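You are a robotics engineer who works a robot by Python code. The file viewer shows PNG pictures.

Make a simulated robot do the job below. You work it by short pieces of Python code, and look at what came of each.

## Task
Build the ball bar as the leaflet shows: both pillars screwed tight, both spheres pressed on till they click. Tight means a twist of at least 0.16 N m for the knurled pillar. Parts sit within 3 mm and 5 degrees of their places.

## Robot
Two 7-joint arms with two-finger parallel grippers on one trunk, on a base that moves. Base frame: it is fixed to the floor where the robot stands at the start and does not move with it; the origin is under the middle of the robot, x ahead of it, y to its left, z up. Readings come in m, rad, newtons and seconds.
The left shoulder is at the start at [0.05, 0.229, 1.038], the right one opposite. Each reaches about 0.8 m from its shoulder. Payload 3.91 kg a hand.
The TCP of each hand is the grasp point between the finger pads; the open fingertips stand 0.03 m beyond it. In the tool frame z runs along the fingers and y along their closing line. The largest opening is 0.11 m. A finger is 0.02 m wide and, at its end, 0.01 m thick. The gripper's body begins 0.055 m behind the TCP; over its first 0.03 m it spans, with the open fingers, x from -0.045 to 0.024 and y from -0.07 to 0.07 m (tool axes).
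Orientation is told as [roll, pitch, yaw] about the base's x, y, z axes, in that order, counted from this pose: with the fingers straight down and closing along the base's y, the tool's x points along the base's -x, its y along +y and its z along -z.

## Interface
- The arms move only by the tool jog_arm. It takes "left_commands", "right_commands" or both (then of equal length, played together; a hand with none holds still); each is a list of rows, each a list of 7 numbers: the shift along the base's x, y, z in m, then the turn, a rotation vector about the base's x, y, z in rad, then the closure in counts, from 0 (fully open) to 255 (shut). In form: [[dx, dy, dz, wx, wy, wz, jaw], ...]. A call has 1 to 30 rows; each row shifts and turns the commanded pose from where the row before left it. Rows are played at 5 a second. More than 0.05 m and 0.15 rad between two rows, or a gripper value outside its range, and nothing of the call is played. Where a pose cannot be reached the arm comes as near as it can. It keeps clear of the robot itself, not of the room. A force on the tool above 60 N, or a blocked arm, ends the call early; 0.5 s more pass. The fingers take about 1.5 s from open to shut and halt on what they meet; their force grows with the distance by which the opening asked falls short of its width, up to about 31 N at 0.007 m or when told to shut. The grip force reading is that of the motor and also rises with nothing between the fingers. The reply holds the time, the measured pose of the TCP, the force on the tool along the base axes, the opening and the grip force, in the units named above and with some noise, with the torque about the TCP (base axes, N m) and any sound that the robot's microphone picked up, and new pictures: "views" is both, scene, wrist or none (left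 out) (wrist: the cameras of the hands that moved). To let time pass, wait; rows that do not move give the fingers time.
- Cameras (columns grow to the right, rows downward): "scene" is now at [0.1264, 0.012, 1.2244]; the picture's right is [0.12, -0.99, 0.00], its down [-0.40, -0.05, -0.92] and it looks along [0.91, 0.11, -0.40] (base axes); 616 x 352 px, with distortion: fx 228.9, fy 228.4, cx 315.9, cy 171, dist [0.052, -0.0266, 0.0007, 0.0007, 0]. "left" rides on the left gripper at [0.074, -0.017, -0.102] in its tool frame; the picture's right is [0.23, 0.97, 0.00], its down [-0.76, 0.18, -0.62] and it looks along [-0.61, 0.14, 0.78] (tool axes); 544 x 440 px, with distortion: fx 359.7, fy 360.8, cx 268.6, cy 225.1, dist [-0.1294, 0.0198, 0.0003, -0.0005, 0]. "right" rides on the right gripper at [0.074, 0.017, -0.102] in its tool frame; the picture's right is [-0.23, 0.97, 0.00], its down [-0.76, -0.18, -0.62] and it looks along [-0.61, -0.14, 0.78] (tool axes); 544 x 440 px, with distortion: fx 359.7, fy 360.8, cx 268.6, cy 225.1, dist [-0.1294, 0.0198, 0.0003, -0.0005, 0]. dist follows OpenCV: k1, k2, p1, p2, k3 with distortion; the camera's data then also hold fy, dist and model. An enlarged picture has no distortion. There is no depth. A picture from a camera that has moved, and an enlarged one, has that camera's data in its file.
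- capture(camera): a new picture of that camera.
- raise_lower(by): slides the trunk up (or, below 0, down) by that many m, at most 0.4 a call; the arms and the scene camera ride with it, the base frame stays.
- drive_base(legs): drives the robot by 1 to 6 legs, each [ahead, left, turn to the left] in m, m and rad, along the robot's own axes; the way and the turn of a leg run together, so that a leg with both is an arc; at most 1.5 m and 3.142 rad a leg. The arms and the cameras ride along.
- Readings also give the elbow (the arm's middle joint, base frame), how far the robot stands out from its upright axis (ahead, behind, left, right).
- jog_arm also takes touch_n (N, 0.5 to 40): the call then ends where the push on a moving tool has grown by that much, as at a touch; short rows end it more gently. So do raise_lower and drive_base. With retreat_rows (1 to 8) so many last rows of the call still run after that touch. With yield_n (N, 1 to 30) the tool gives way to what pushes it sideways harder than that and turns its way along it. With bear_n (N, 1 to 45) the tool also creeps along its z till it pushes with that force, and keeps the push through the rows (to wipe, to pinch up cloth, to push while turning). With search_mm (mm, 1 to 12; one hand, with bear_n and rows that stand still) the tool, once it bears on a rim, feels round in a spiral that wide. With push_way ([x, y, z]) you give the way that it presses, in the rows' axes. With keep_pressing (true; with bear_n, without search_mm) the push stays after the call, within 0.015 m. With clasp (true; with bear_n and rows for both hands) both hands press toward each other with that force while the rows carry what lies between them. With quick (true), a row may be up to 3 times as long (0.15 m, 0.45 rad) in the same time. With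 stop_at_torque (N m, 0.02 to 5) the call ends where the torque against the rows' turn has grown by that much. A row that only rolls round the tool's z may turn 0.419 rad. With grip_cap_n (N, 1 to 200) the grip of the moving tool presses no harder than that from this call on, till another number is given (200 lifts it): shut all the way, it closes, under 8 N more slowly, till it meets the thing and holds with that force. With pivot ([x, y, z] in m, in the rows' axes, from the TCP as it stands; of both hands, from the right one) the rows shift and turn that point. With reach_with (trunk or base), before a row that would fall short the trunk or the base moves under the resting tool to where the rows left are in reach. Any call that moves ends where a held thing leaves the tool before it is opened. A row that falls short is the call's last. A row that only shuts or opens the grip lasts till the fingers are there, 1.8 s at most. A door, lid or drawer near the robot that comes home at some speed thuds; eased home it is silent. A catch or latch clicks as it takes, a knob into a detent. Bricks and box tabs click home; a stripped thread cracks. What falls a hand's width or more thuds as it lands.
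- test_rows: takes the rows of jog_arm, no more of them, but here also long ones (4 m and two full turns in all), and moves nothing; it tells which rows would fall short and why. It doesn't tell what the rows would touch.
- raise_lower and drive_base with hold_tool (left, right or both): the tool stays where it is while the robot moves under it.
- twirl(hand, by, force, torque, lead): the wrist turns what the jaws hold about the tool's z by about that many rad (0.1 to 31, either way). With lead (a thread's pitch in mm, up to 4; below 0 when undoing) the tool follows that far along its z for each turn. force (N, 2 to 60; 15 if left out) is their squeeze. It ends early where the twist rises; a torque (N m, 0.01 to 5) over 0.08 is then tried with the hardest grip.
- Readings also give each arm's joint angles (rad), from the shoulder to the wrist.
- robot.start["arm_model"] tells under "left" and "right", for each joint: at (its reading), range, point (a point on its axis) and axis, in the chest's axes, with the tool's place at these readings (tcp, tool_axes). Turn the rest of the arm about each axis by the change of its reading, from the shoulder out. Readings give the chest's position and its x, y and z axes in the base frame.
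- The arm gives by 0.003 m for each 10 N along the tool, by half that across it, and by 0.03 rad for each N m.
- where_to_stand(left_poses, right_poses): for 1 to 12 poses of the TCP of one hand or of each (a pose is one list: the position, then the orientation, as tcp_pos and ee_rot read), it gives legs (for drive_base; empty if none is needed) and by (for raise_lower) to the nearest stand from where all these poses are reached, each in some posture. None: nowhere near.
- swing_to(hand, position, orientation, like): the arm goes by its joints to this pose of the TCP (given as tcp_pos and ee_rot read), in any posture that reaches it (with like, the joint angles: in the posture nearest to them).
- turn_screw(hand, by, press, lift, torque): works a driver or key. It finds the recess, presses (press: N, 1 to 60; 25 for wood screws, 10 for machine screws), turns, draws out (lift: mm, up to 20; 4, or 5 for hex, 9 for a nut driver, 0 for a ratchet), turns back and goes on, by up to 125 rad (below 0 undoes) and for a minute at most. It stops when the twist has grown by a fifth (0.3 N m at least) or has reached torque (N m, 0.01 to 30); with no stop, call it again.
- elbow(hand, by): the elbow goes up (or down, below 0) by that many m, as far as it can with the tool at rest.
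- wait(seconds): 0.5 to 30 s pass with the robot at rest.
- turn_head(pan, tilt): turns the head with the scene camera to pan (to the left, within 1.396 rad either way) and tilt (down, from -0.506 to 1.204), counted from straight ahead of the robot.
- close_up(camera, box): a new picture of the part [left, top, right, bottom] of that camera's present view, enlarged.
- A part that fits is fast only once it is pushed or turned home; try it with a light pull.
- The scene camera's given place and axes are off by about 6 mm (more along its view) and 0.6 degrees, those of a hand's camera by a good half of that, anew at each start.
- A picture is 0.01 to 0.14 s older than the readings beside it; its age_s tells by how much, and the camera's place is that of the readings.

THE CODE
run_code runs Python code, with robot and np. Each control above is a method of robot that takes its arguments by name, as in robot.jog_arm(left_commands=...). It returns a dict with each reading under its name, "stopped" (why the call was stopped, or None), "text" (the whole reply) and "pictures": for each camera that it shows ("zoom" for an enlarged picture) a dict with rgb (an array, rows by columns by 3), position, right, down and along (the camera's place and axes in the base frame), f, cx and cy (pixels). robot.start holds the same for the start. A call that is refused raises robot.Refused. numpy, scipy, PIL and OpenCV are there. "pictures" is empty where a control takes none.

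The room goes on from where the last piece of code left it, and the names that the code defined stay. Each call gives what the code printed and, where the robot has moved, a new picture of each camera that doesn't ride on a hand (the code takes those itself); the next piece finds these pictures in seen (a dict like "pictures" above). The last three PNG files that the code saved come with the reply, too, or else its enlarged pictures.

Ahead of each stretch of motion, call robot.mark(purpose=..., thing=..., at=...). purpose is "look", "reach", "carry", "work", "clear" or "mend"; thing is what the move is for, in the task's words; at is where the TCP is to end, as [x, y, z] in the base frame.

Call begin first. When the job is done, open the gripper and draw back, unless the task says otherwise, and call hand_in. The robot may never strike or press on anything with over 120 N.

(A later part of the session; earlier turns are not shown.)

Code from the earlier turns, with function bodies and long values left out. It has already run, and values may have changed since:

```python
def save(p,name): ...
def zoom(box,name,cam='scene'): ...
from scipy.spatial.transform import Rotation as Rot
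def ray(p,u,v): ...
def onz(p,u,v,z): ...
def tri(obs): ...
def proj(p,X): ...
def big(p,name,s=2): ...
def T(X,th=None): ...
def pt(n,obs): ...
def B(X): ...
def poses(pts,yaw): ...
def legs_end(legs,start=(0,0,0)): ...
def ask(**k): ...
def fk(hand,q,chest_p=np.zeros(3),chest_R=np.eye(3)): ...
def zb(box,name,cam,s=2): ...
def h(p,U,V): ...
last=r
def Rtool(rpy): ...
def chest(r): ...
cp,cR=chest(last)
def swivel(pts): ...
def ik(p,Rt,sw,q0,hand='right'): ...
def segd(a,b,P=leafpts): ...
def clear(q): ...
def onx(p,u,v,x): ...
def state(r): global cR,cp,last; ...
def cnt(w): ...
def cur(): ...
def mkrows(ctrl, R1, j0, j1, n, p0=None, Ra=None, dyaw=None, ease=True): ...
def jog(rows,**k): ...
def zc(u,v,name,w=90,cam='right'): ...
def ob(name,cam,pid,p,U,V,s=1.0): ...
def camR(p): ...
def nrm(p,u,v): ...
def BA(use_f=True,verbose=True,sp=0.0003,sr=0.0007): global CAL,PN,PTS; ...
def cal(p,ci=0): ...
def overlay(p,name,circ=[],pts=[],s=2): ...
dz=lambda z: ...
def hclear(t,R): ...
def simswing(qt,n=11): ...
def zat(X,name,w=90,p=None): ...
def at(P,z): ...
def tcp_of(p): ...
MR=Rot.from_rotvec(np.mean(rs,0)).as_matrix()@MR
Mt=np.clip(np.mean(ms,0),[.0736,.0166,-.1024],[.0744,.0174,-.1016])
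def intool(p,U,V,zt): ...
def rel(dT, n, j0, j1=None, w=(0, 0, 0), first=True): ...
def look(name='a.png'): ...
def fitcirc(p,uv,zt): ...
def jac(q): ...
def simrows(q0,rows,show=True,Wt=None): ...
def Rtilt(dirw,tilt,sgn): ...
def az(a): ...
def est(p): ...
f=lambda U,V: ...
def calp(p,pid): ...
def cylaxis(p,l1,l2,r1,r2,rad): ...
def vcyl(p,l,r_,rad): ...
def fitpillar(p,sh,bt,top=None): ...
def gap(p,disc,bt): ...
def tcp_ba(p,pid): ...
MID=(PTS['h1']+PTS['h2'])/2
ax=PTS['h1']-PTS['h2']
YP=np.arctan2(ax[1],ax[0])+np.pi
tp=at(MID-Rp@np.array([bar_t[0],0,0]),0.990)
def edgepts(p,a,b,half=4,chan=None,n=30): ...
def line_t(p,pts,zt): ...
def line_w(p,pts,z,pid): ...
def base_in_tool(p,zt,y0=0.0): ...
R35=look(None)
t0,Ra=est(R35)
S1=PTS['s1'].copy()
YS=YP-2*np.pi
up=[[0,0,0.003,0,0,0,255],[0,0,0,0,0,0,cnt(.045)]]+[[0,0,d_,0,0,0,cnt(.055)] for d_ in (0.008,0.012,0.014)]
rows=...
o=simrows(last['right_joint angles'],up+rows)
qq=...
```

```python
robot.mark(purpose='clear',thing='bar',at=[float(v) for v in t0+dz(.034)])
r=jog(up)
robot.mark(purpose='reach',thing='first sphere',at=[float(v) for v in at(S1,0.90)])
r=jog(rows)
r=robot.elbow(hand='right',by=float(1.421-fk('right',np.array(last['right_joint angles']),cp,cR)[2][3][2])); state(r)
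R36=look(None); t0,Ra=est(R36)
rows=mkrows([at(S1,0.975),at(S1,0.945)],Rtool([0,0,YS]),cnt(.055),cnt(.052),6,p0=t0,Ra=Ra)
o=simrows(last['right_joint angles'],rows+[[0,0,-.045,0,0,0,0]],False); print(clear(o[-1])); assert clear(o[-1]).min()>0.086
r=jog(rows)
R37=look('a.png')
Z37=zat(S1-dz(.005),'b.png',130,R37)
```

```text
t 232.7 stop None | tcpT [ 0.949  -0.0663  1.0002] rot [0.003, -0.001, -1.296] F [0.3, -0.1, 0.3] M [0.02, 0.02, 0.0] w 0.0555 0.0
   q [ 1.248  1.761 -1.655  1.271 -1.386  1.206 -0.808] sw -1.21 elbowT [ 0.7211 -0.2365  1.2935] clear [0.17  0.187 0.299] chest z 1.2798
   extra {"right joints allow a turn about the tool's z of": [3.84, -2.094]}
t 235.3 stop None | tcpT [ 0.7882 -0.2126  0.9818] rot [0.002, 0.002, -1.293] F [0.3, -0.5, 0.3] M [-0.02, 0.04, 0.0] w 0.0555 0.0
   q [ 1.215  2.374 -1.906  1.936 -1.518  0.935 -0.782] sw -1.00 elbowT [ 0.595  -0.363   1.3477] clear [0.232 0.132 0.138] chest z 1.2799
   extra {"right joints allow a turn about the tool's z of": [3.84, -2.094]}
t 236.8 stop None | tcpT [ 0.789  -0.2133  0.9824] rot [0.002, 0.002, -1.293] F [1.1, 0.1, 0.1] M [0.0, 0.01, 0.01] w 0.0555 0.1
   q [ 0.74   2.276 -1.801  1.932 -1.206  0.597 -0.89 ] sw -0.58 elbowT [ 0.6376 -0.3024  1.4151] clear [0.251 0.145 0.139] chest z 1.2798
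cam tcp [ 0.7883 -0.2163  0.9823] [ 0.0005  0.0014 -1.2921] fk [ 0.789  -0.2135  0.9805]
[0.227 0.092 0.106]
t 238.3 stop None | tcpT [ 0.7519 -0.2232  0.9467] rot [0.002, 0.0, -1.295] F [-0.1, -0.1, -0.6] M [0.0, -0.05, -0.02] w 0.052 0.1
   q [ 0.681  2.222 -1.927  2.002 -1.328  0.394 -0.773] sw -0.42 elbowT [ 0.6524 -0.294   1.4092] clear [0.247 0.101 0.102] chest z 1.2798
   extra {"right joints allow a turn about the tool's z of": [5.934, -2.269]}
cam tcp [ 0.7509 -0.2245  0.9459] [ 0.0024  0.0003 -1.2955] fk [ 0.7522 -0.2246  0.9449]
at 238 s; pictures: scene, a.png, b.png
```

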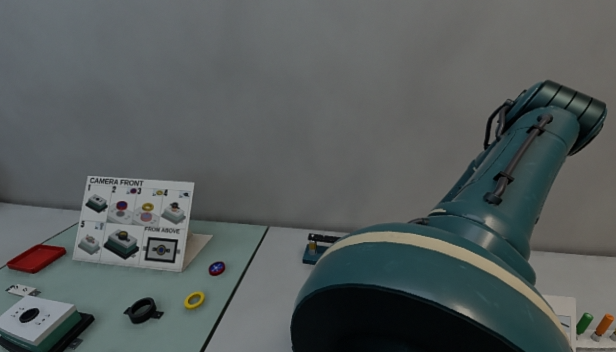

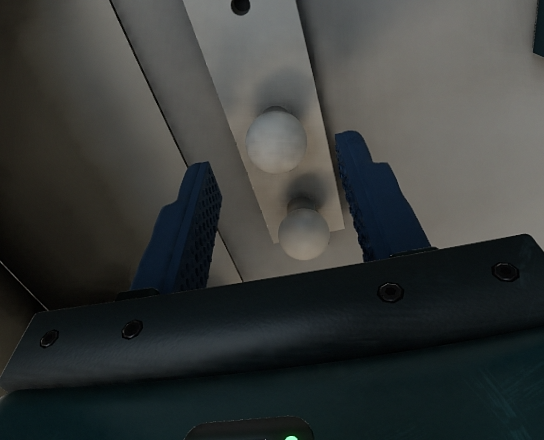

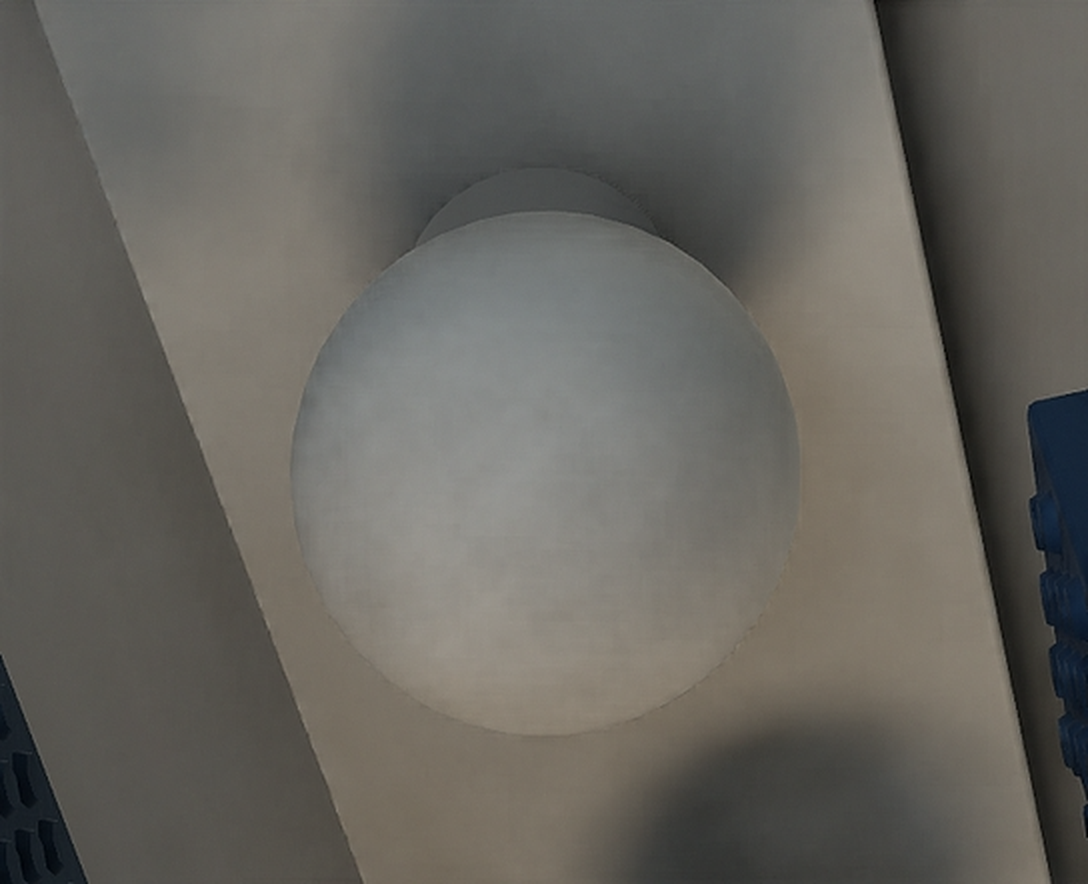

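```python
def fitball(p,uv,rad=0.015):
    c=CAL[0]; Rm=MR@Rot.from_rotvec(c[3:]).as_matrix(); o=Mt+MR@c[:3]
    W=np.array([Rm@np.r_[nrm(p,U/2,V/2),1] for U,V in uv]); W/=np.linalg.norm(W,axis=1)[:,None]
    a=np.linalg.lstsq(W,np.ones(len(W)),rcond=None)[0]; ca=1/np.linalg.norm(a)
    return o+a*ca*rad/np.sqrt(1-ca**2)
fb=fitball(Z37,[(291,470),(545,211),(801,475),(545,736),(416,246),(657,236),(362,290),(728,291)]); print(fb)
nk=[(417,243),(450,201),(495,174),(540,166),(585,174),(628,199),(656,234)]
for L_ in (0.026,0.027,0.028): print(fitcirc(Z37,nk,fb[2]+L_))
t0,Ra=est(R37); print(Ra.T@(S1-t0))
d=T(Ra@np.array([fb[0],fb[1],0]))+dz(0.900-t0[2]); print(d)
assert np.linalg.norm(d[:2])<0.003
r=jog(rel(d,5,cnt(.052),cnt(.044)))
R38=look('a.png')
Z38=zc(272,190,'b.png',150)
```

```text
[-0.0002  0.0007  0.0537]
(array([0.0001, 0.0007, 0.0087]), np.float64(5.175831478708426e-05))
(array([-0.0003,  0.0006,  0.0088]), np.float64(5.203659568675176e-05))
(array([-0.0007,  0.0005,  0.0088]), np.float64(5.2314874233190534e-05))
[-0.0017  0.0001  0.0542]
[ 0.0007 -0.0003 -0.0463]
t 239.7 stop None | tcpT [ 0.7518 -0.2238  0.8983] rot [0.002, 0.0, -1.295] F [0.4, 0.4, -0.5] M [0.04, 0.0, -0.01] w 0.0453 0.0
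   q [ 0.66   2.059 -2.009  1.913 -1.382  0.265 -0.684] sw -0.30 elbowT [ 0.6809 -0.2737  1.3779] clear [0.228 0.092 0.107] chest z 1.2798
   extra {"right joints allow a turn about the tool's z of": [6.109, -2.269]}
cam tcp [ 0.7518 -0.2256  0.8988] [ 0.0013  0.002  -1.2931] fk [ 0.7526 -0.2246  0.8983]
at 240 s; pictures: scene, a.png, b.png
```

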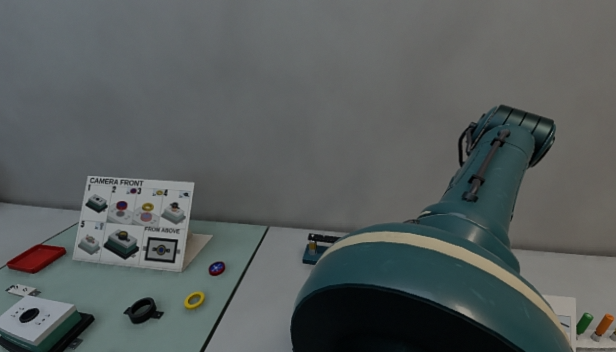

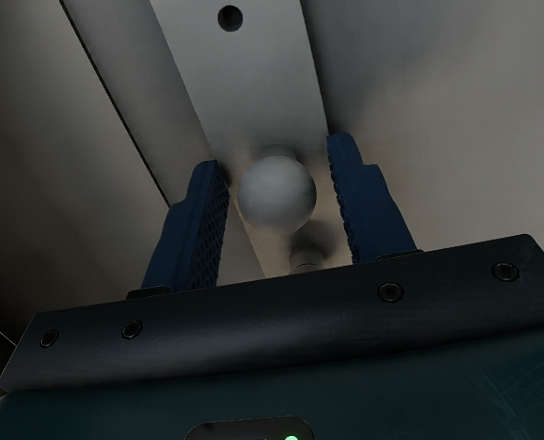

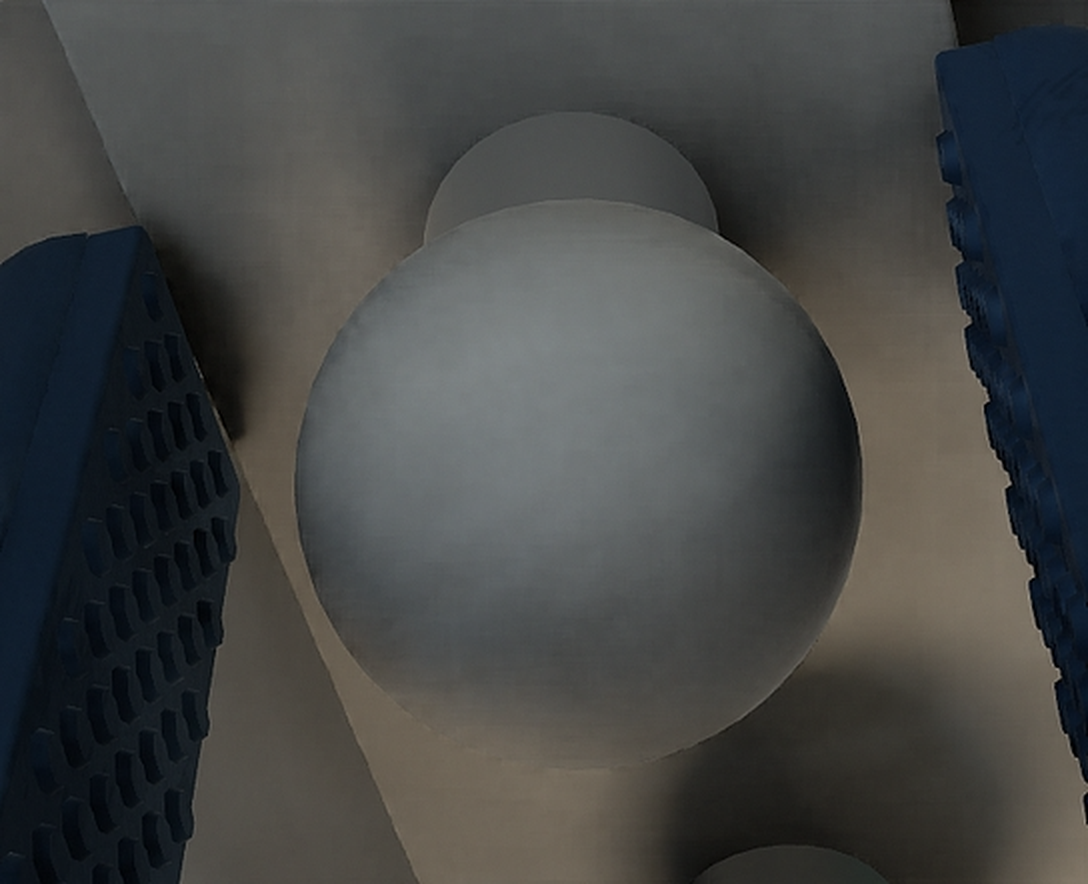

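```python
fb=fitball(Z38,[(295,485),(578,198),(863,485),(580,770),(424,245),(718,234),(378,683),(800,662)]); print(fb)
nk38=[(426,225),(452,163),(510,121),(572,111),(635,123),(690,165),(716,215)]
for L_ in (0.026,0.027,0.028): print(fitcirc(Z38,nk38,fb[2]+L_))
t0,Ra=est(R38)
r=jog([[0,0,0,0,0,0,255]]*2)
assert 0.025<r['right_gripper_width']<0.032
axn=at(ax,0)/np.linalg.norm(ax[:2]); STL=MID+0.09*axn; STR=MID-0.09*axn
robot.mark(purpose='carry',thing='first sphere',at=[float(v) for v in at(STL,0.98)])
up=[[0,0,d_,0,0,0,255] for d_ in (0.003,0.005,0.007,0.009)]
rows=up+mkrows([t0+dz(0.07),B([.82,-.14,1.035]),at(STL,1.03),at(STL,1.018)],Rtool([0,0,YS]),255,255,25,p0=t0+dz(.024),Ra=Ra)
o=simrows(last['right_joint angles'],rows+[[0,0,-.04,0,0,0,255]],False)
print(np.min([clear(x) for x in o],0),min(hclear(*fk('right',x,cp,cR)[:2]) for x in o),o[-1],clear(o[-1]),robot.test_rows(right_commands=rows)['text'])
r=jog(rows)
R39=look('a.png')
Z39=zc(272,180,'b.png',170)
Z39s=zc(325,232,'c.png',100,'scene')
```

```text
[0.0001 0.0005 0.0075]
(array([0.0003, 0.0004, 0.009 ]), np.float64(7.084240486887779e-05))
(array([-0.0002,  0.0002,  0.009 ]), np.float64(7.134926939554587e-05))
(array([-0.0008,  0.0001,  0.0091]), np.float64(7.185611756793317e-05))
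t 240.7 stop None | tcpT [ 0.7518 -0.2238  0.8984] rot [0.002, 0.0, -1.295] F [-0.3, 0.2, -0.2] M [0.01, 0.01, 0.02] w 0.0285 31.1
   q [ 0.658  2.059 -2.007  1.915 -1.384  0.264 -0.682] sw -0.30 elbowT [ 0.6802 -0.2712  1.379 ] clear [0.228 0.092 0.106] chest z 1.2798
   extra {'left_mean force': [0.0, -0.03, 0.25], 'right_mean force': [0.26, -0.05, -0.32], "right joints allow a turn about the tool's z of": [6.109, -2.269]}
[0.148 0.093 0.102] 0.07522523952134394 [ 0.6188  1.5215 -0.9556  1.1343 -1.4609  1.2487 -0.7005] [0.148 0.171 0.306] every row is in reach
t 247.0 stop None | tcpT [0.9559 0.02   1.0178] rot [0.001, 0.002, -1.293] F [0.4, 0.2, -0.3] M [-0.02, -0.01, -0.01] w 0.0285 30.6
   q [ 0.627  1.569 -0.881  1.173 -1.471  1.333 -0.689] sw -1.36 elbowT [ 0.7411 -0.1812  1.2771] clear [0.16  0.183 0.306] chest z 1.2817
   extra {"right joints allow a turn about the tool's z of": [3.665, -2.269]}
cam tcp [0.9537 0.0201 1.0173] [ 0.0032  0.002  -1.2936] fk [0.9542 0.0219 1.0184]
at 247 s; pictures: scene, a.png, b.png, c.png
```

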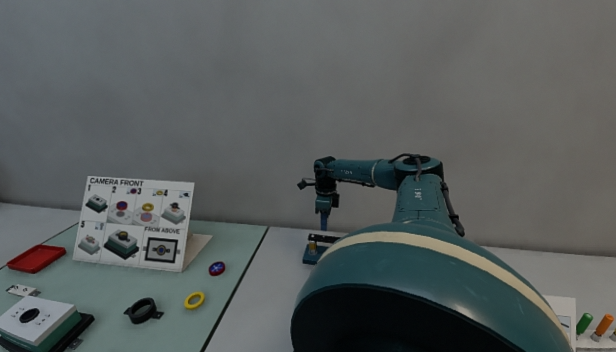

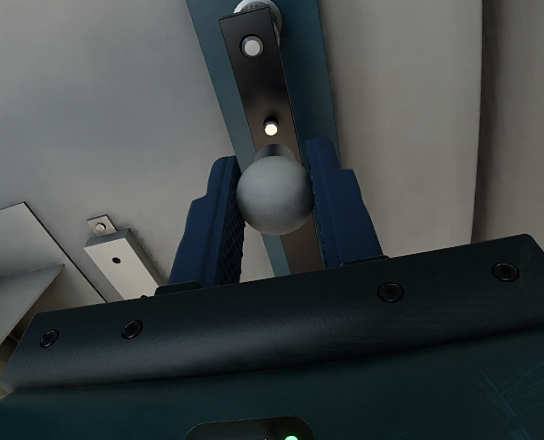

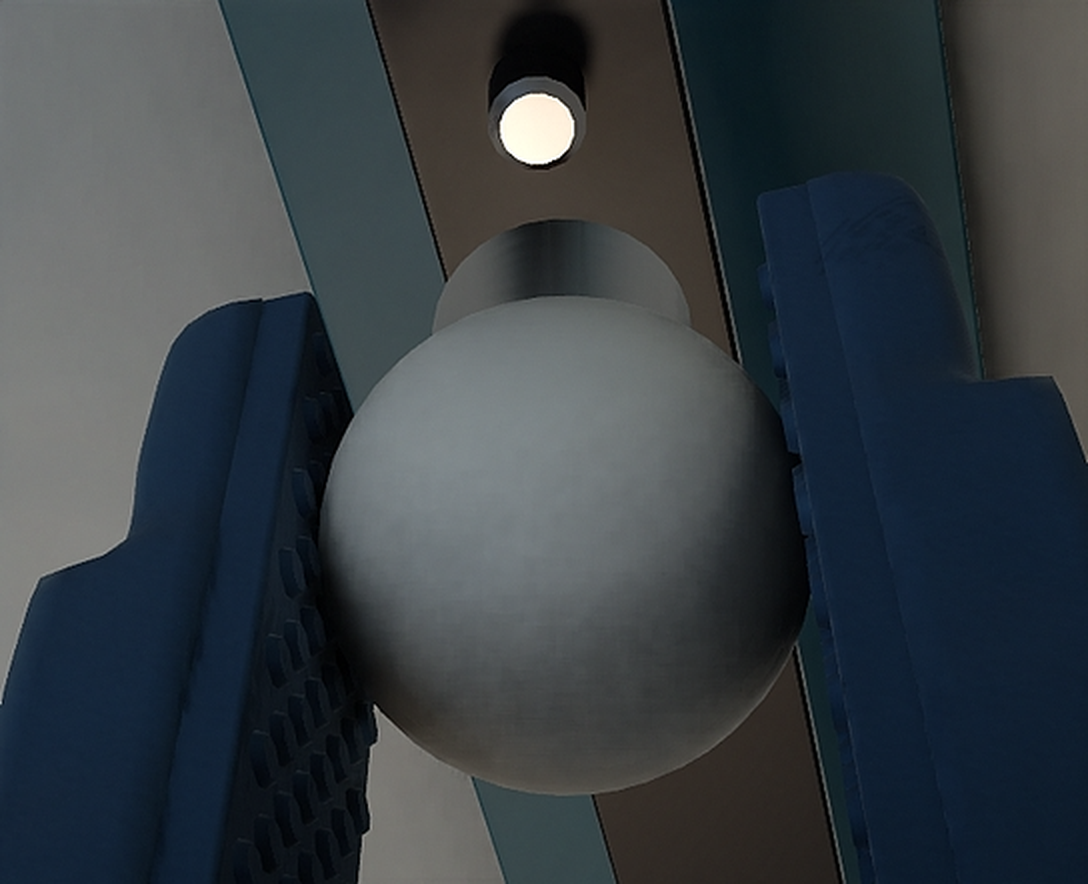

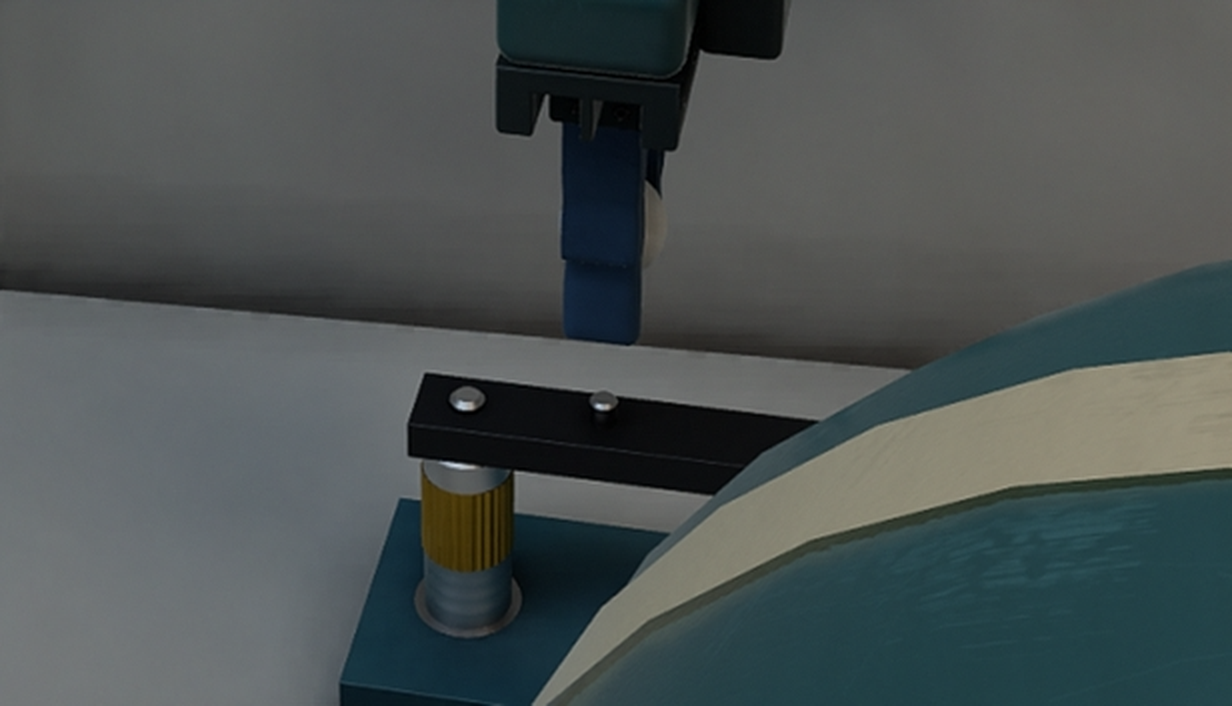

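```python
Z39p=zc(260,85,'a.png',150)
fb=fitball(Z39,[(320,540),(566,295),(570,796),(434,334),(690,324),(375,706),(790,655),(355,412)]); print(fb)
nk=[(436,312),(458,264),(508,228),(562,219),(617,229),(665,265),(688,308)]
fn=fitcirc(Z39,nk,0.0075+0.0265)[0]; print(fn)
t0,Ra=est(R39); print(t0[2])
for zt in (0.064,0.065,0.066): print(intool(Z39,537,129,zt))
```

```text
[0.0003 0.0001 0.0072]
[ 0.     -0.0001  0.009 ]
1.0175290688360819
[ 0.0026 -0.0012  0.064 ]
[ 0.0021 -0.0013  0.065 ]
[ 0.0017 -0.0014  0.066 ]
at 247 s; pictures: a.png
```

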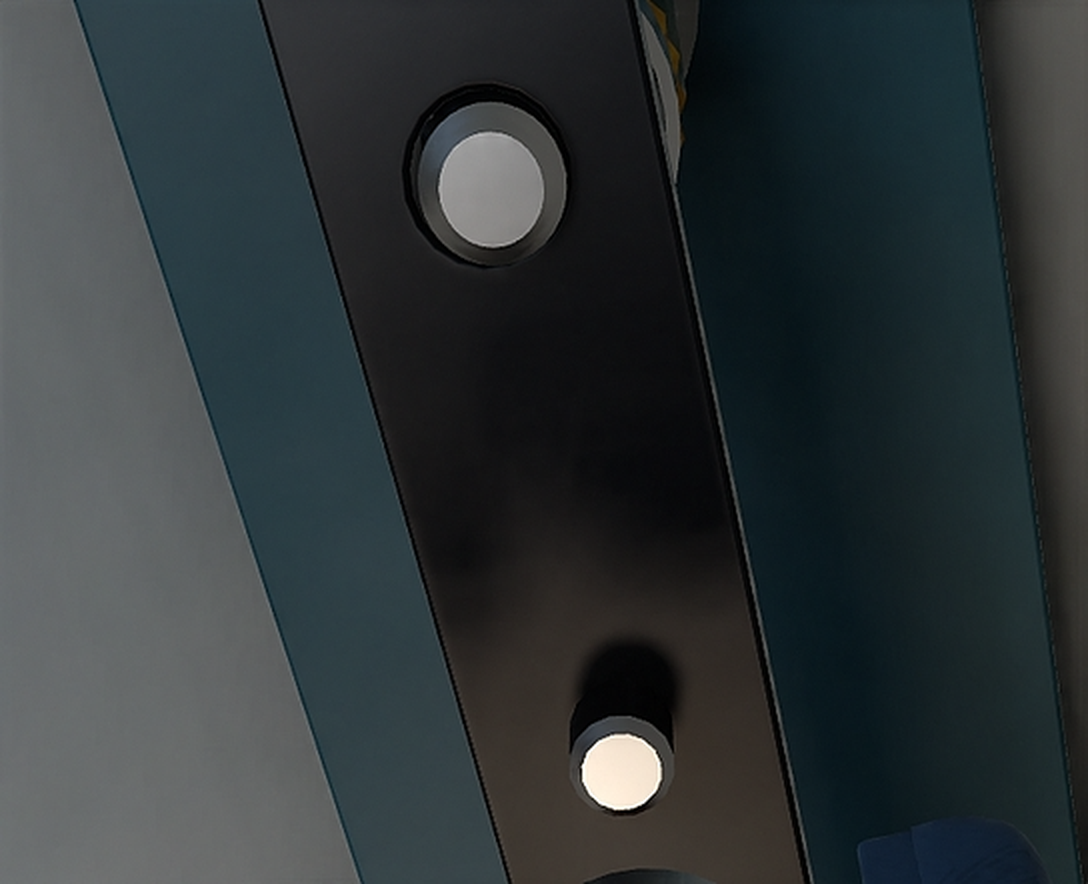

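```python
for zb_ in (0.072,0.073,0.074):
    a=intool(Z39p,487,176,zb_); b=intool(Z39p,621.5,772,zb_-0.008)
    print(zb_,a,b,np.linalg.norm((a-b)[:2]),'w',intool(Z39p,745,530,zb_+.012)[1]-intool(Z39p,400,497,zb_)[1])
zb_=0.073
a=intool(Z39p,487,176,zb_); b=intool(Z39p,621.5,772,zb_-0.008); pinrel=intool(Z39p,491.5,189.5,zb_-0.003)-b; print(pinrel)
d=T(Ra@(b-np.array([fn[0],fn[1],0.034])))+dz(0.004); print(d)
r=jog(rel(d,4,255))
R40=look(None)
Z40=zc(262,105,'a.png',190)
```

```text
0.072 [ 0.0422 -0.0012  0.072 ] [ 0.0025 -0.0012  0.064 ] 0.03965128380757959 w 0.023532237493585045
0.073 [ 0.042  -0.0013  0.073 ] [ 0.0021 -0.0013  0.065 ] 0.03989276161247149 w 0.023665973439318533
0.074 [ 0.0418 -0.0014  0.074 ] [ 0.0017 -0.0014  0.066 ] 0.040134239903226905 w 0.02379970938505202
[0.0396 0.0004 0.005 ]
[-0.0011  0.0022 -0.027 ]
t 248.0 stop None | tcpT [0.9542 0.0216 0.9918] rot [0.001, 0.002, -1.293] F [-0.7, 0.5, 0.7] M [0.02, -0.01, 0.03] w 0.0285 30.8
   q [ 0.597  1.534 -0.902  1.15  -1.471  1.278 -0.691] sw -1.33 elbowT [ 0.741  -0.1752  1.265 ] clear [0.153 0.175 0.305] chest z 1.2817
   extra {"right joints allow a turn about the tool's z of": [3.665, -2.269]}
cam tcp [0.9541 0.022  0.9923] [ 0.0016  0.0011 -1.2948] fk [0.9529 0.024  0.992 ]
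at 248 s; pictures: scene, a.png
```

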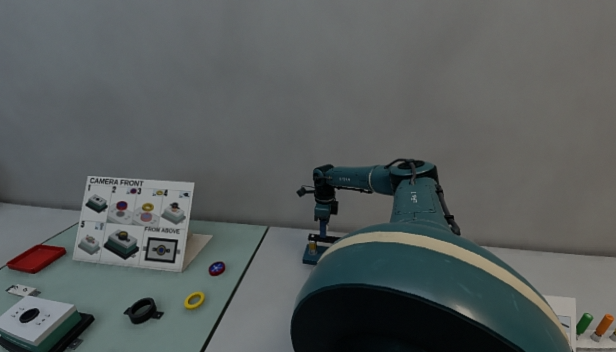

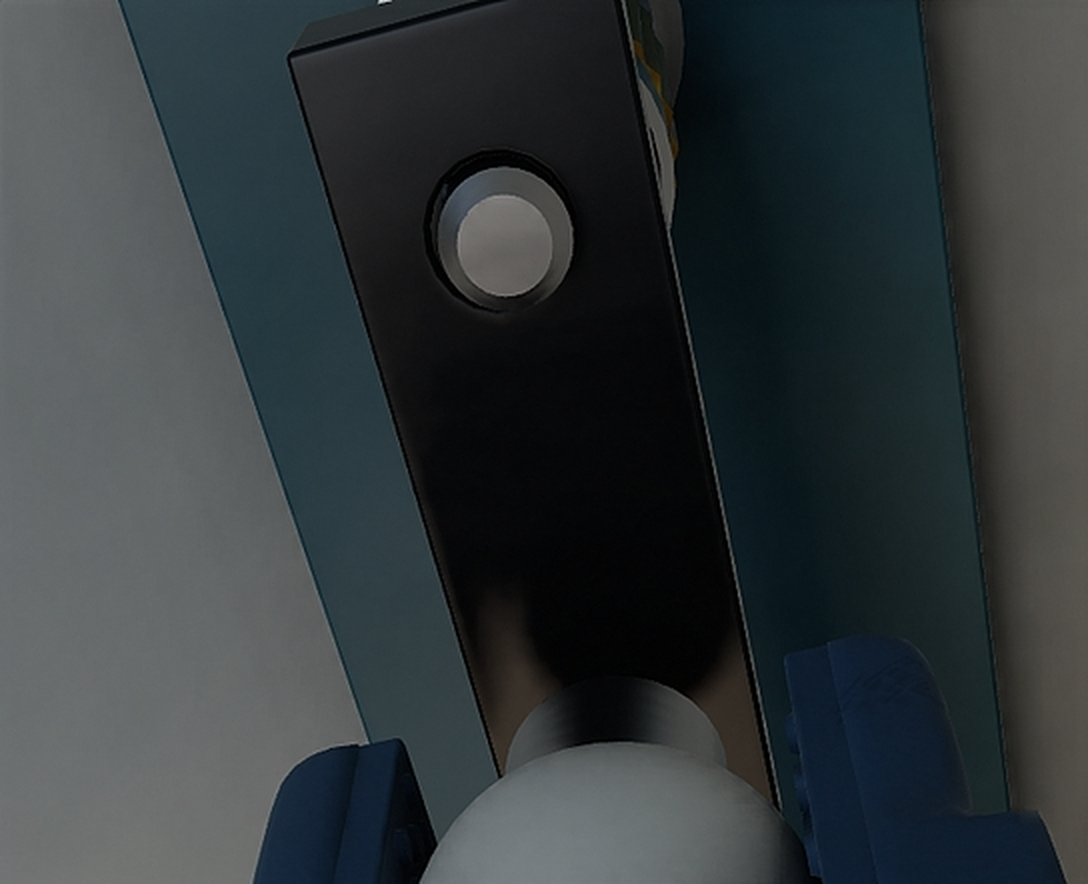

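```python
t1,R1=est(R40); zb2=0.0733-(t0[2]-t1[2])
stud=intool(Z40,505,246,zb2-0.003)-pinrel-np.array([0.0001,0,0]); print(zb2,stud)
d=R1@np.array([stud[0]-fn[0],stud[1]-fn[1],0]); print(T(d)); assert np.linalg.norm(d)<0.002
robot.mark(purpose='work',thing='first sphere, pressed on its stud',at=[float(v) for v in at(STL,0.978)])
rows=[[float(d[0]),float(d[1]),-0.001,0,0,0,255]]+[[0,0,-0.0015,0,0,0,255]]*11
r=jog(rows,touch_n=4)
print([l for l in last['text'].split('\n') if not l.startswith(('left','right','chest'))][5:])
R41=look(None)
Z41=zc(265,140,'a.png',260)
```

```text
0.047799664381837775 [-0.0009  0.      0.0398]
[ 0.0001 -0.0009 -0.    ]
t 251.0 stop stopped in row 12 (right hand): the force on the tool changed by as much as was asked; the commanded pose now lies on the row's line, as far along as the tool got | tcpT [0.9535 0.0207 0.978 ] rot [0.001, 0.002, -1.293] F [-0.4, 0.4, 0.2] M [0.01, 0.04, 0.02] w 0.0285 31.1
   q [ 0.578  1.517 -0.915  1.131 -1.466  1.246 -0.703] sw -1.31 elbowT [ 0.7431 -0.1766  1.2616] clear [0.149 0.171 0.305] chest z 1.2816
   extra {"right joints allow a turn about the tool's z of": [3.665, -2.269], 'heard': 'snap', 'stopped in row 12 (right hand)': "the force on the tool changed by as much as was asked; the commanded pose now lies on the row's line, as far along as the tool got"}
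['heard: snap', "stopped in row 12 (right hand): the force on the tool changed by as much as was asked; the commanded pose now lies on the row's line, as far along as the tool got"]
cam tcp [0.9526 0.0202 0.9766] [ 0.0019  0.0006 -1.2923] fk [0.953  0.0221 0.9777]
at 251 s; pictures: scene, a.png
```

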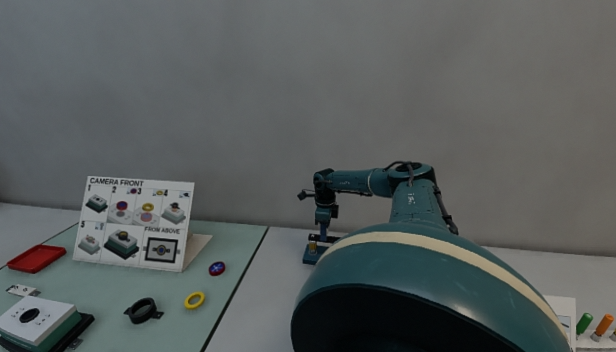

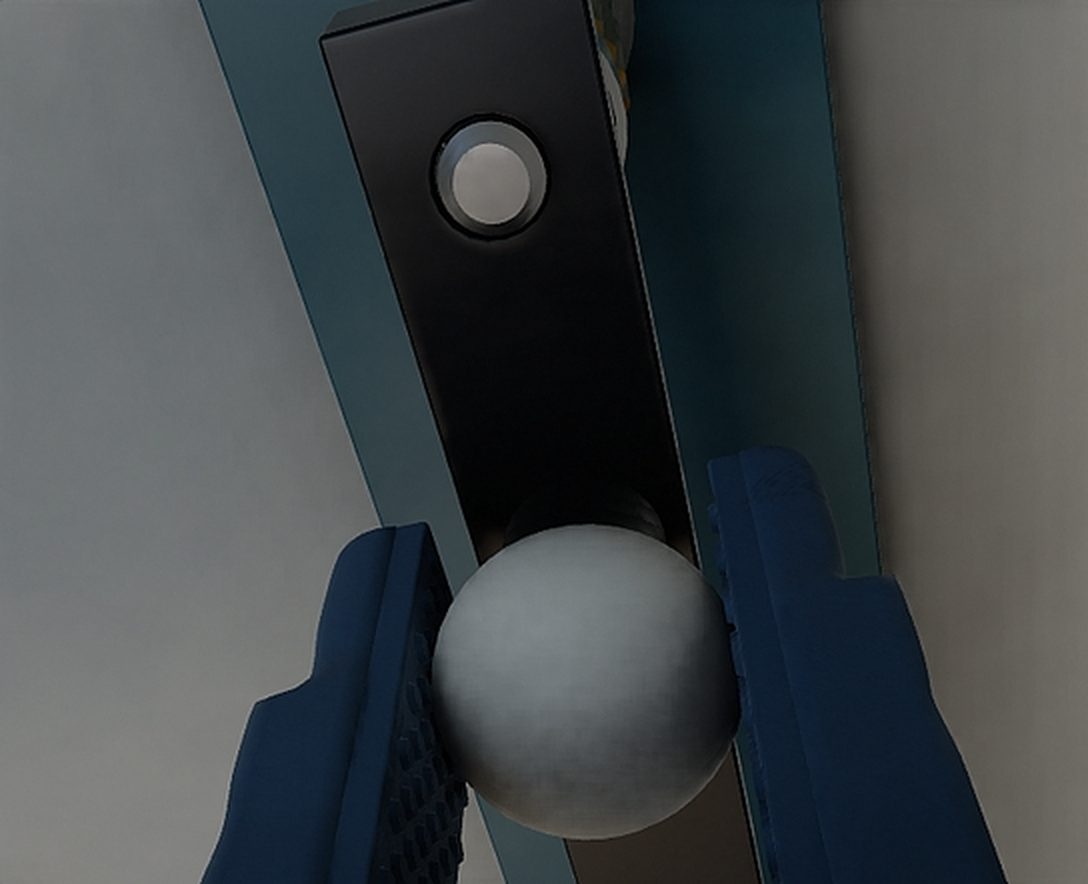

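```python
r=jog([[0,0,0.001,0,0,0,255]]*2,touch_n=3)
R42=look(None)
Z42=zc(265,140,'a.png',260)
```

```text
t 251.8 stop None | tcpT [0.9536 0.0202 0.9784] rot [0.001, 0.004, -1.293] F [-0.3, -0.4, -2.3] M [0.08, 0.03, 0.02] w 0.0285 31.0
   q [ 0.578  1.52  -0.915  1.134 -1.463  1.246 -0.702] sw -1.30 elbowT [ 0.7464 -0.177   1.2609] clear [0.15  0.171 0.305] chest z 1.2816
   extra {"right joints allow a turn about the tool's z of": [3.665, -2.269]}
cam tcp [0.9529 0.0192 0.9782] [ 0.0007  0.0054 -1.2931] fk [0.953  0.0219 0.9786]
at 252 s; pictures: scene, a.png
```

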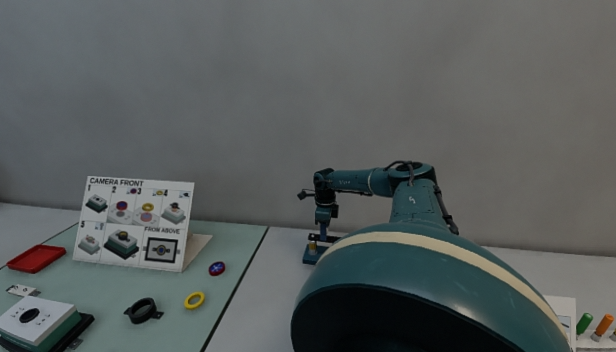

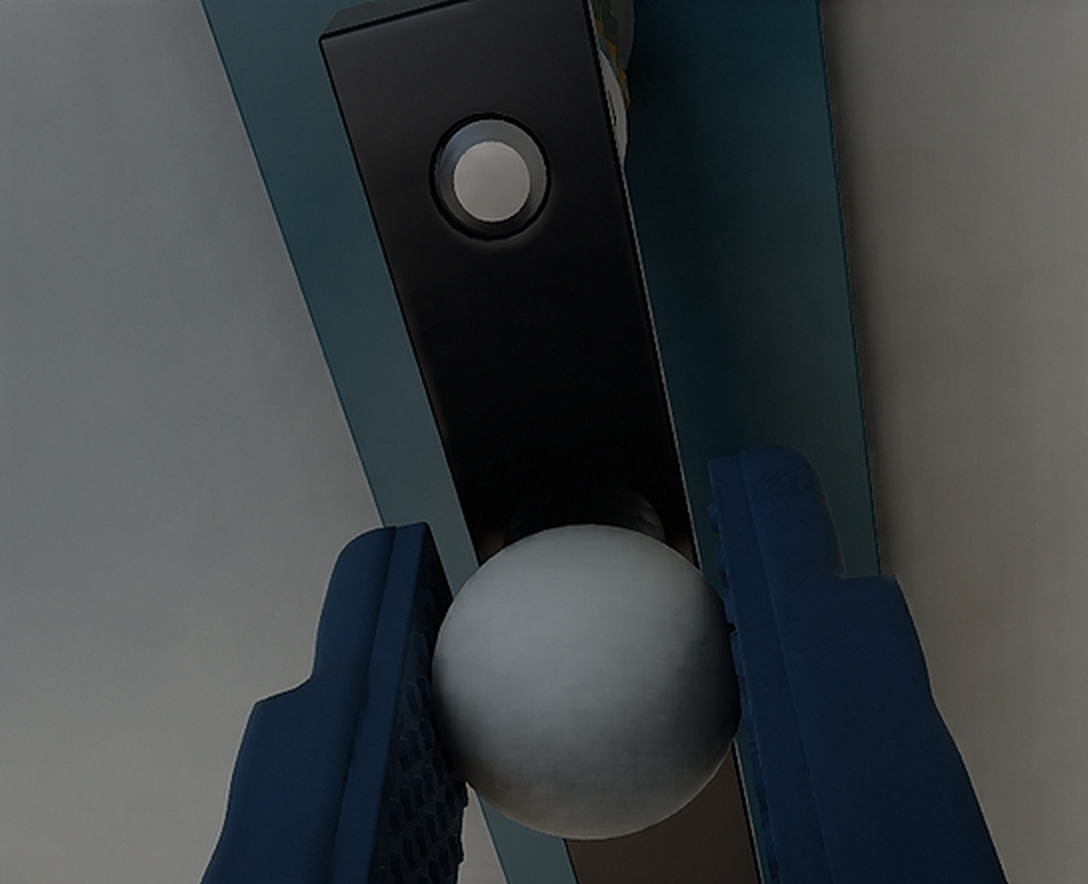

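```python
r=jog([[0,0,0,0,0,0,255]]*5,bear_n=12)
R43=look(None); t0,Ra=est(R43)
up=[[0,0,0.003,0,0,0,255],[0,0,0,0,0,0,cnt(.05)]]+[[0,0,d_,0,0,0,cnt(.055)] for d_ in (0.008,0.013,0.014,0.013)]
robot.mark(purpose='clear',thing='first sphere',at=[float(v) for v in t0+dz(.048)])
r=jog(up)
R44=look('a.png'); t0,Ra=est(R44)
Z44s=zc(325,232,'c.png',100,'scene')
S2p=PTS['s2'].copy()
rows=mkrows([t0+B([-.03,-.03,.02]),B([.80,-.25,1.0]),at(S2p,0.98),at(S2p,0.945)],Rtool([0,0,YS]),cnt(.055),cnt(.052),17,p0=t0,Ra=Ra)
o=simrows(last['right_joint angles'],rows+[[0,0,-.045,0,0,0,0]]); print(robot.test_rows(right_commands=rows)['text'])
```

```text
t 252.9 stop None | tcpT [0.9538 0.02   0.9773] rot [0.003, 0.003, -1.295] F [-1.4, -1.5, 11.4] M [-0.08, 0.1, 0.03] w 0.0285 30.7
   q [ 0.578  1.511 -0.911  1.121 -1.466  1.246 -0.707] sw -1.31 elbowT [ 0.7429 -0.1749  1.2573] clear [0.149 0.17  0.306] chest z 1.2822
   extra {'left_mean force': [-0.22, 0.16, -0.48], 'right_mean force': [-0.84, -0.2, 8.45], "right joints allow a turn about the tool's z of": [3.665, -2.269]}
cam tcp [0.9526 0.0199 0.978 ] [ 0.0016  0.0034 -1.2958] fk [0.9542 0.0208 0.9786]
t 254.7 stop None | tcpT [0.9531 0.0208 1.021 ] rot [0.003, 0.003, -1.295] F [0.1, 0.1, -0.2] M [0.01, -0.04, -0.01] w 0.0556 0.1
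   q [ 0.614  1.578 -0.867  1.189 -1.468  1.333 -0.681] sw -1.35 elbowT [ 0.7431 -0.1843  1.2796] clear [0.161 0.185 0.305] chest z 1.2816
   extra {"right joints allow a turn about the tool's z of": [3.665, -2.269]}
cam tcp [0.9533 0.02   1.02  ] [ 0.0018  0.0045 -1.2948] fk [0.9527 0.0213 1.0214]
[0.9479 0.0157 1.0237] [ 0.6   1.61 -0.89  1.23 -1.44  1.31 -0.67] sw -1.31 ez 1.287 [0.168 0.192 0.299] 0.228 err 0.0000
[0.9402 0.005  1.0255] [ 0.58  1.67 -0.92  1.29 -1.38  1.26 -0.67] sw -1.24 ez 1.302 [0.177 0.203 0.291] 0.22 err 0.0000
[ 0.9292 -0.012   1.0263] [ 0.56  1.76 -0.99  1.37 -1.31  1.19 -0.67] sw -1.14 ez 1.322 [0.191 0.217 0.279] 0.209 err 0.0000
[ 0.9147 -0.0355  1.0256] [ 0.56  1.85 -1.09  1.47 -1.25  1.1  -0.68] sw -1.02 ez 1.345 [0.206 0.228 0.264] 0.195 err 0.0000
[ 0.8971 -0.0646  1.0232] [ 0.57  1.95 -1.2   1.57 -1.19  1.   -0.71] sw -0.92 ez 1.368 [0.22  0.229 0.247] 0.177 err 0.0000
[ 0.8772 -0.0978  1.0192] [ 0.59  2.04 -1.32  1.67 -1.15  0.9  -0.75] sw -0.82 ez 1.387 [0.232 0.223 0.227] 0.158 err 0.0000
[ 0.856  -0.1327  1.0138] [ 0.62  2.13 -1.45  1.75 -1.13  0.81 -0.8 ] sw -0.73 ez 1.403 [0.241 0.21  0.206] 0.138 err 0.0000
[ 0.8349 -0.167   1.0074] [ 0.65  2.2  -1.57  1.82 -1.11  0.73 -0.87] sw -0.66 ez 1.414 [0.248 0.193 0.185] 0.118 err 0.0000
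[ 0.8148 -0.1984  1.0001] [ 0.68  2.25 -1.69  1.87 -1.11  0.66 -0.93] sw -0.61 ez 1.420 [0.252 0.175 0.165] 0.102 err 0.0000
[ 0.797  -0.2253  0.9925] [ 0.71  2.29 -1.79  1.9  -1.11  0.61 -1.  ] sw -0.56 ez 1.423 [0.255 0.158 0.147] 0.089 err 0.0000
[ 0.7819 -0.2468  0.9848] [ 0.74  2.32 -1.88  1.91 -1.11  0.56 -1.05] sw -0.52 ez 1.423 [0.257 0.142 0.132] 0.079 err 0.0000
[ 0.7701 -0.2626  0.9772] [ 0.77  2.34 -1.95  1.92 -1.12  0.53 -1.09] sw -0.50 ez 1.422 [0.257 0.128 0.12 ] 0.072 err 0.0000
[ 0.7615 -0.2732  0.9698] [ 0.79  2.34 -2.    1.92 -1.12  0.5  -1.11] sw -0.47 ez 1.419 [0.257 0.118 0.111] 0.067 err 0.0000
[ 0.7558 -0.2795  0.9627] [ 0.8   2.34 -2.04  1.92 -1.13  0.47 -1.12] sw -0.45 ez 1.416 [0.256 0.11  0.106] 0.066 err 0.0000
[ 0.7526 -0.2828  0.9563] [ 0.81  2.33 -2.07  1.91 -1.14  0.45 -1.12] sw -0.44 ez 1.413 [0.255 0.104 0.103] 0.065 err 0.0000
[ 0.7511 -0.2841  0.9506] [ 0.82  2.31 -2.09  1.91 -1.14  0.43 -1.12] sw -0.42 ez 1.409 [0.254 0.101 0.101] 0.067 err 0.0000
[ 0.7507 -0.2844  0.9459] [ 0.82  2.3  -2.1   1.9  -1.14  0.42 -1.12] sw -0.42 ez 1.406 [0.252 0.099 0.101] 0.068 err 0.0000
[ 0.7507 -0.2844  0.9009] [ 0.89  2.16 -2.24  1.82 -1.15  0.32 -1.09] sw -0.33 ez 1.373 [0.233 0.086 0.104] 0.089 err 0.0000
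every row is in reach
at 255 s; pictures: scene, a.png, c.png
```

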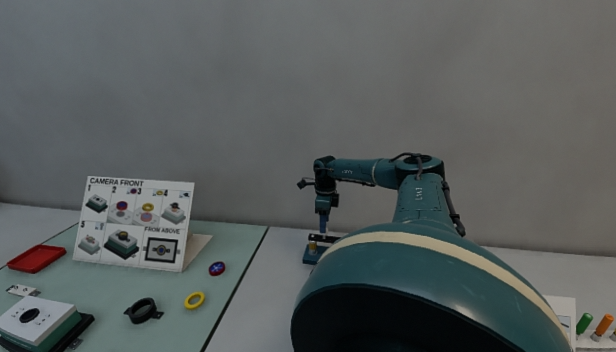

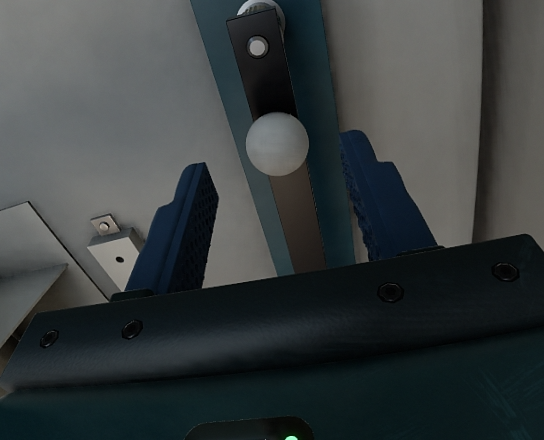

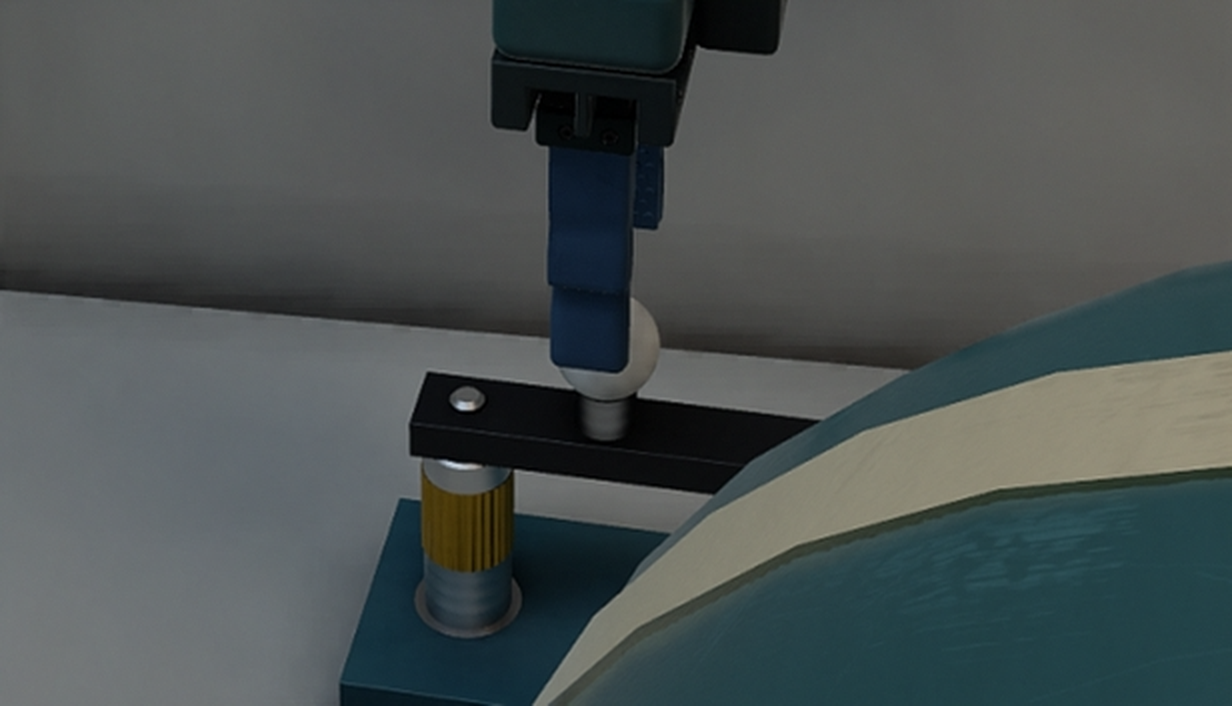

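```python
rows=mkrows([t0+B([-.01,-.03,.035]),B([.80,-.25,1.0]),at(S2p,0.98),at(S2p,0.945)],Rtool([0,0,YS]),cnt(.055),cnt(.052),17,p0=t0,Ra=Ra)
robot.mark(purpose='reach',thing='second sphere',at=[float(v) for v in at(S2p,0.90)])
r=jog(rows)
o=simrows(last['right_joint angles'],[[0,0,-.045,0,0,0,0]])
R45=look('a.png')
Z45=zat(S2p-dz(.005),'b.png',130,R45)
```

```text
t 258.5 stop None | tcpT [ 0.7519 -0.2846  0.9449] rot [-0.004, -0.004, -1.297] F [0.0, -0.2, -0.5] M [-0.03, 0.0, -0.01] w 0.0524 0.1
   q [ 0.81   2.293 -2.096  1.894 -1.127  0.424 -1.124] sw -0.41 elbowT [ 0.6264 -0.3178  1.4063] clear [0.251 0.099 0.102] chest z 1.2799
   extra {"right joints allow a turn about the tool's z of": [6.109, -1.92]}
[ 0.7511 -0.2854  0.8994] [ 0.87  2.16 -2.23  1.81 -1.13  0.32 -1.1 ] sw -0.32 ez 1.372 [0.232 0.087 0.106] 0.09 err 0.0000
cam tcp [ 0.7506 -0.2862  0.9437] [-0.006  -0.005  -1.2978] fk [ 0.7511 -0.2854  0.9444]
at 258 s; pictures: scene, a.png, b.png
```

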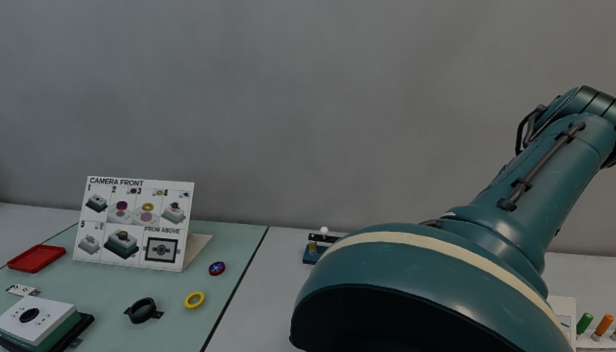

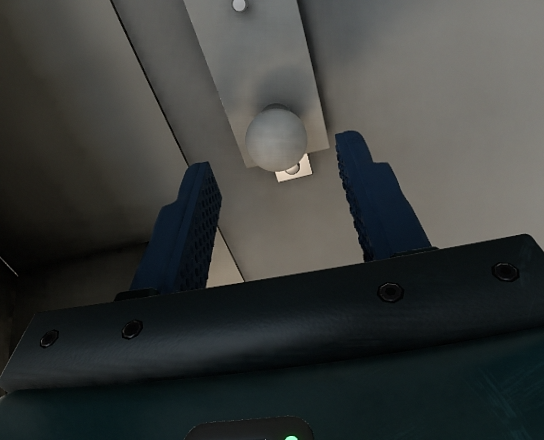

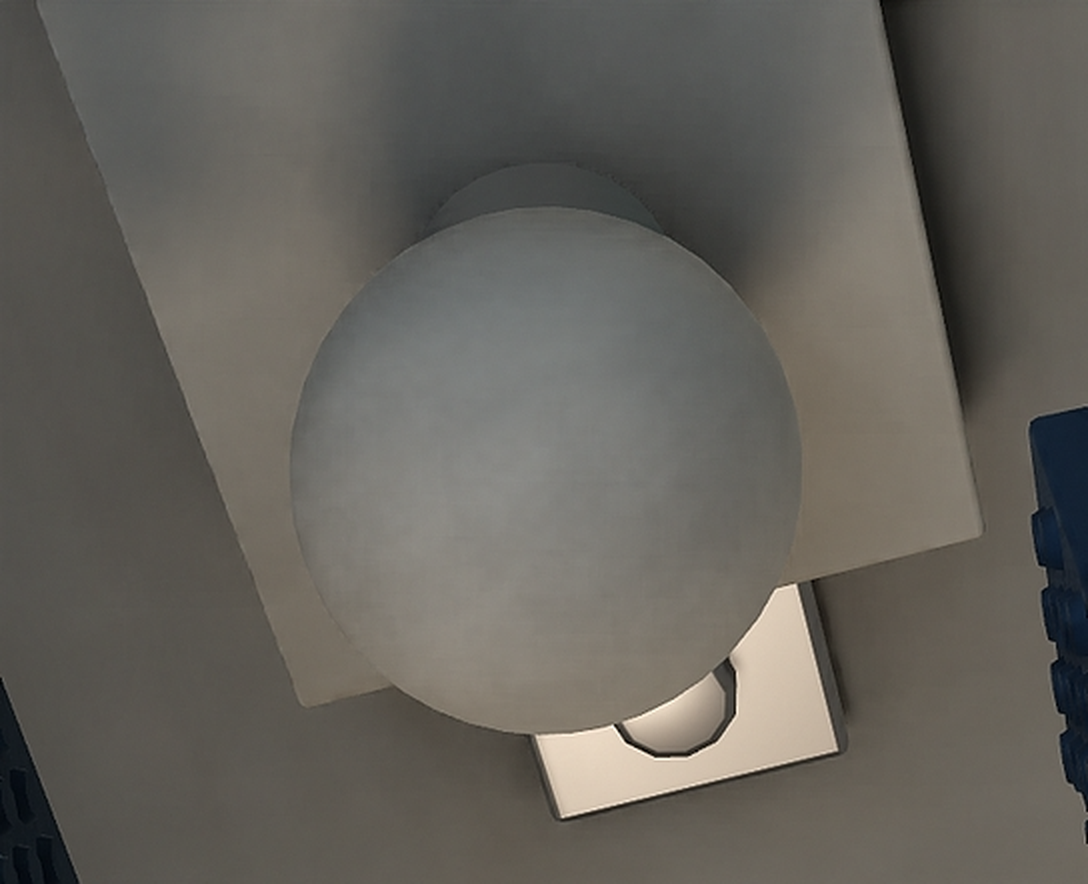

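```python
fb=fitball(Z45,[(290,468),(548,206),(802,468),(535,734),(423,239),(662,233),(392,686),(777,587)]); print(fb)
t0,Ra=est(R45)
d=T(Ra@fb)+dz(0.0078); w=Rot.from_matrix(Rtool([0,0,YS])@Ra.T).as_rotvec()*0.7; print(d,w)
assert np.linalg.norm(d[:2])<0.003 and abs(t0[2]+d[2]-0.8995)<0.002
r=jog(rel(d,5,cnt(.052),cnt(.044),w),touch_n=6)
R46=look(None)
Z46=zc(272,190,'b.png',150)
```

```text
[0.0012 0.0011 0.0532]
[ 0.0009  0.0009 -0.0454] [ 0.004  -0.0025  0.0021]
t 260.9 stop None | tcpT [ 0.7535 -0.2852  0.9002] rot [0.002, 0.0, -1.295] F [0.4, 0.9, 0.3] M [0.02, 0.02, 0.0] w 0.0434 0.0
   q [ 0.866  2.154 -2.225  1.812 -1.127  0.309 -1.096] sw -0.32 elbowT [ 0.6558 -0.303   1.3742] clear [0.232 0.087 0.106] chest z 1.2799
   extra {"right joints allow a turn about the tool's z of": [6.109, -1.92]}
cam tcp [ 0.7524 -0.2851  0.899 ] [ 0.0011 -0.0001 -1.2954] fk [ 0.7525 -0.2854  0.8997]
at 261 s; pictures: scene, b.png
```

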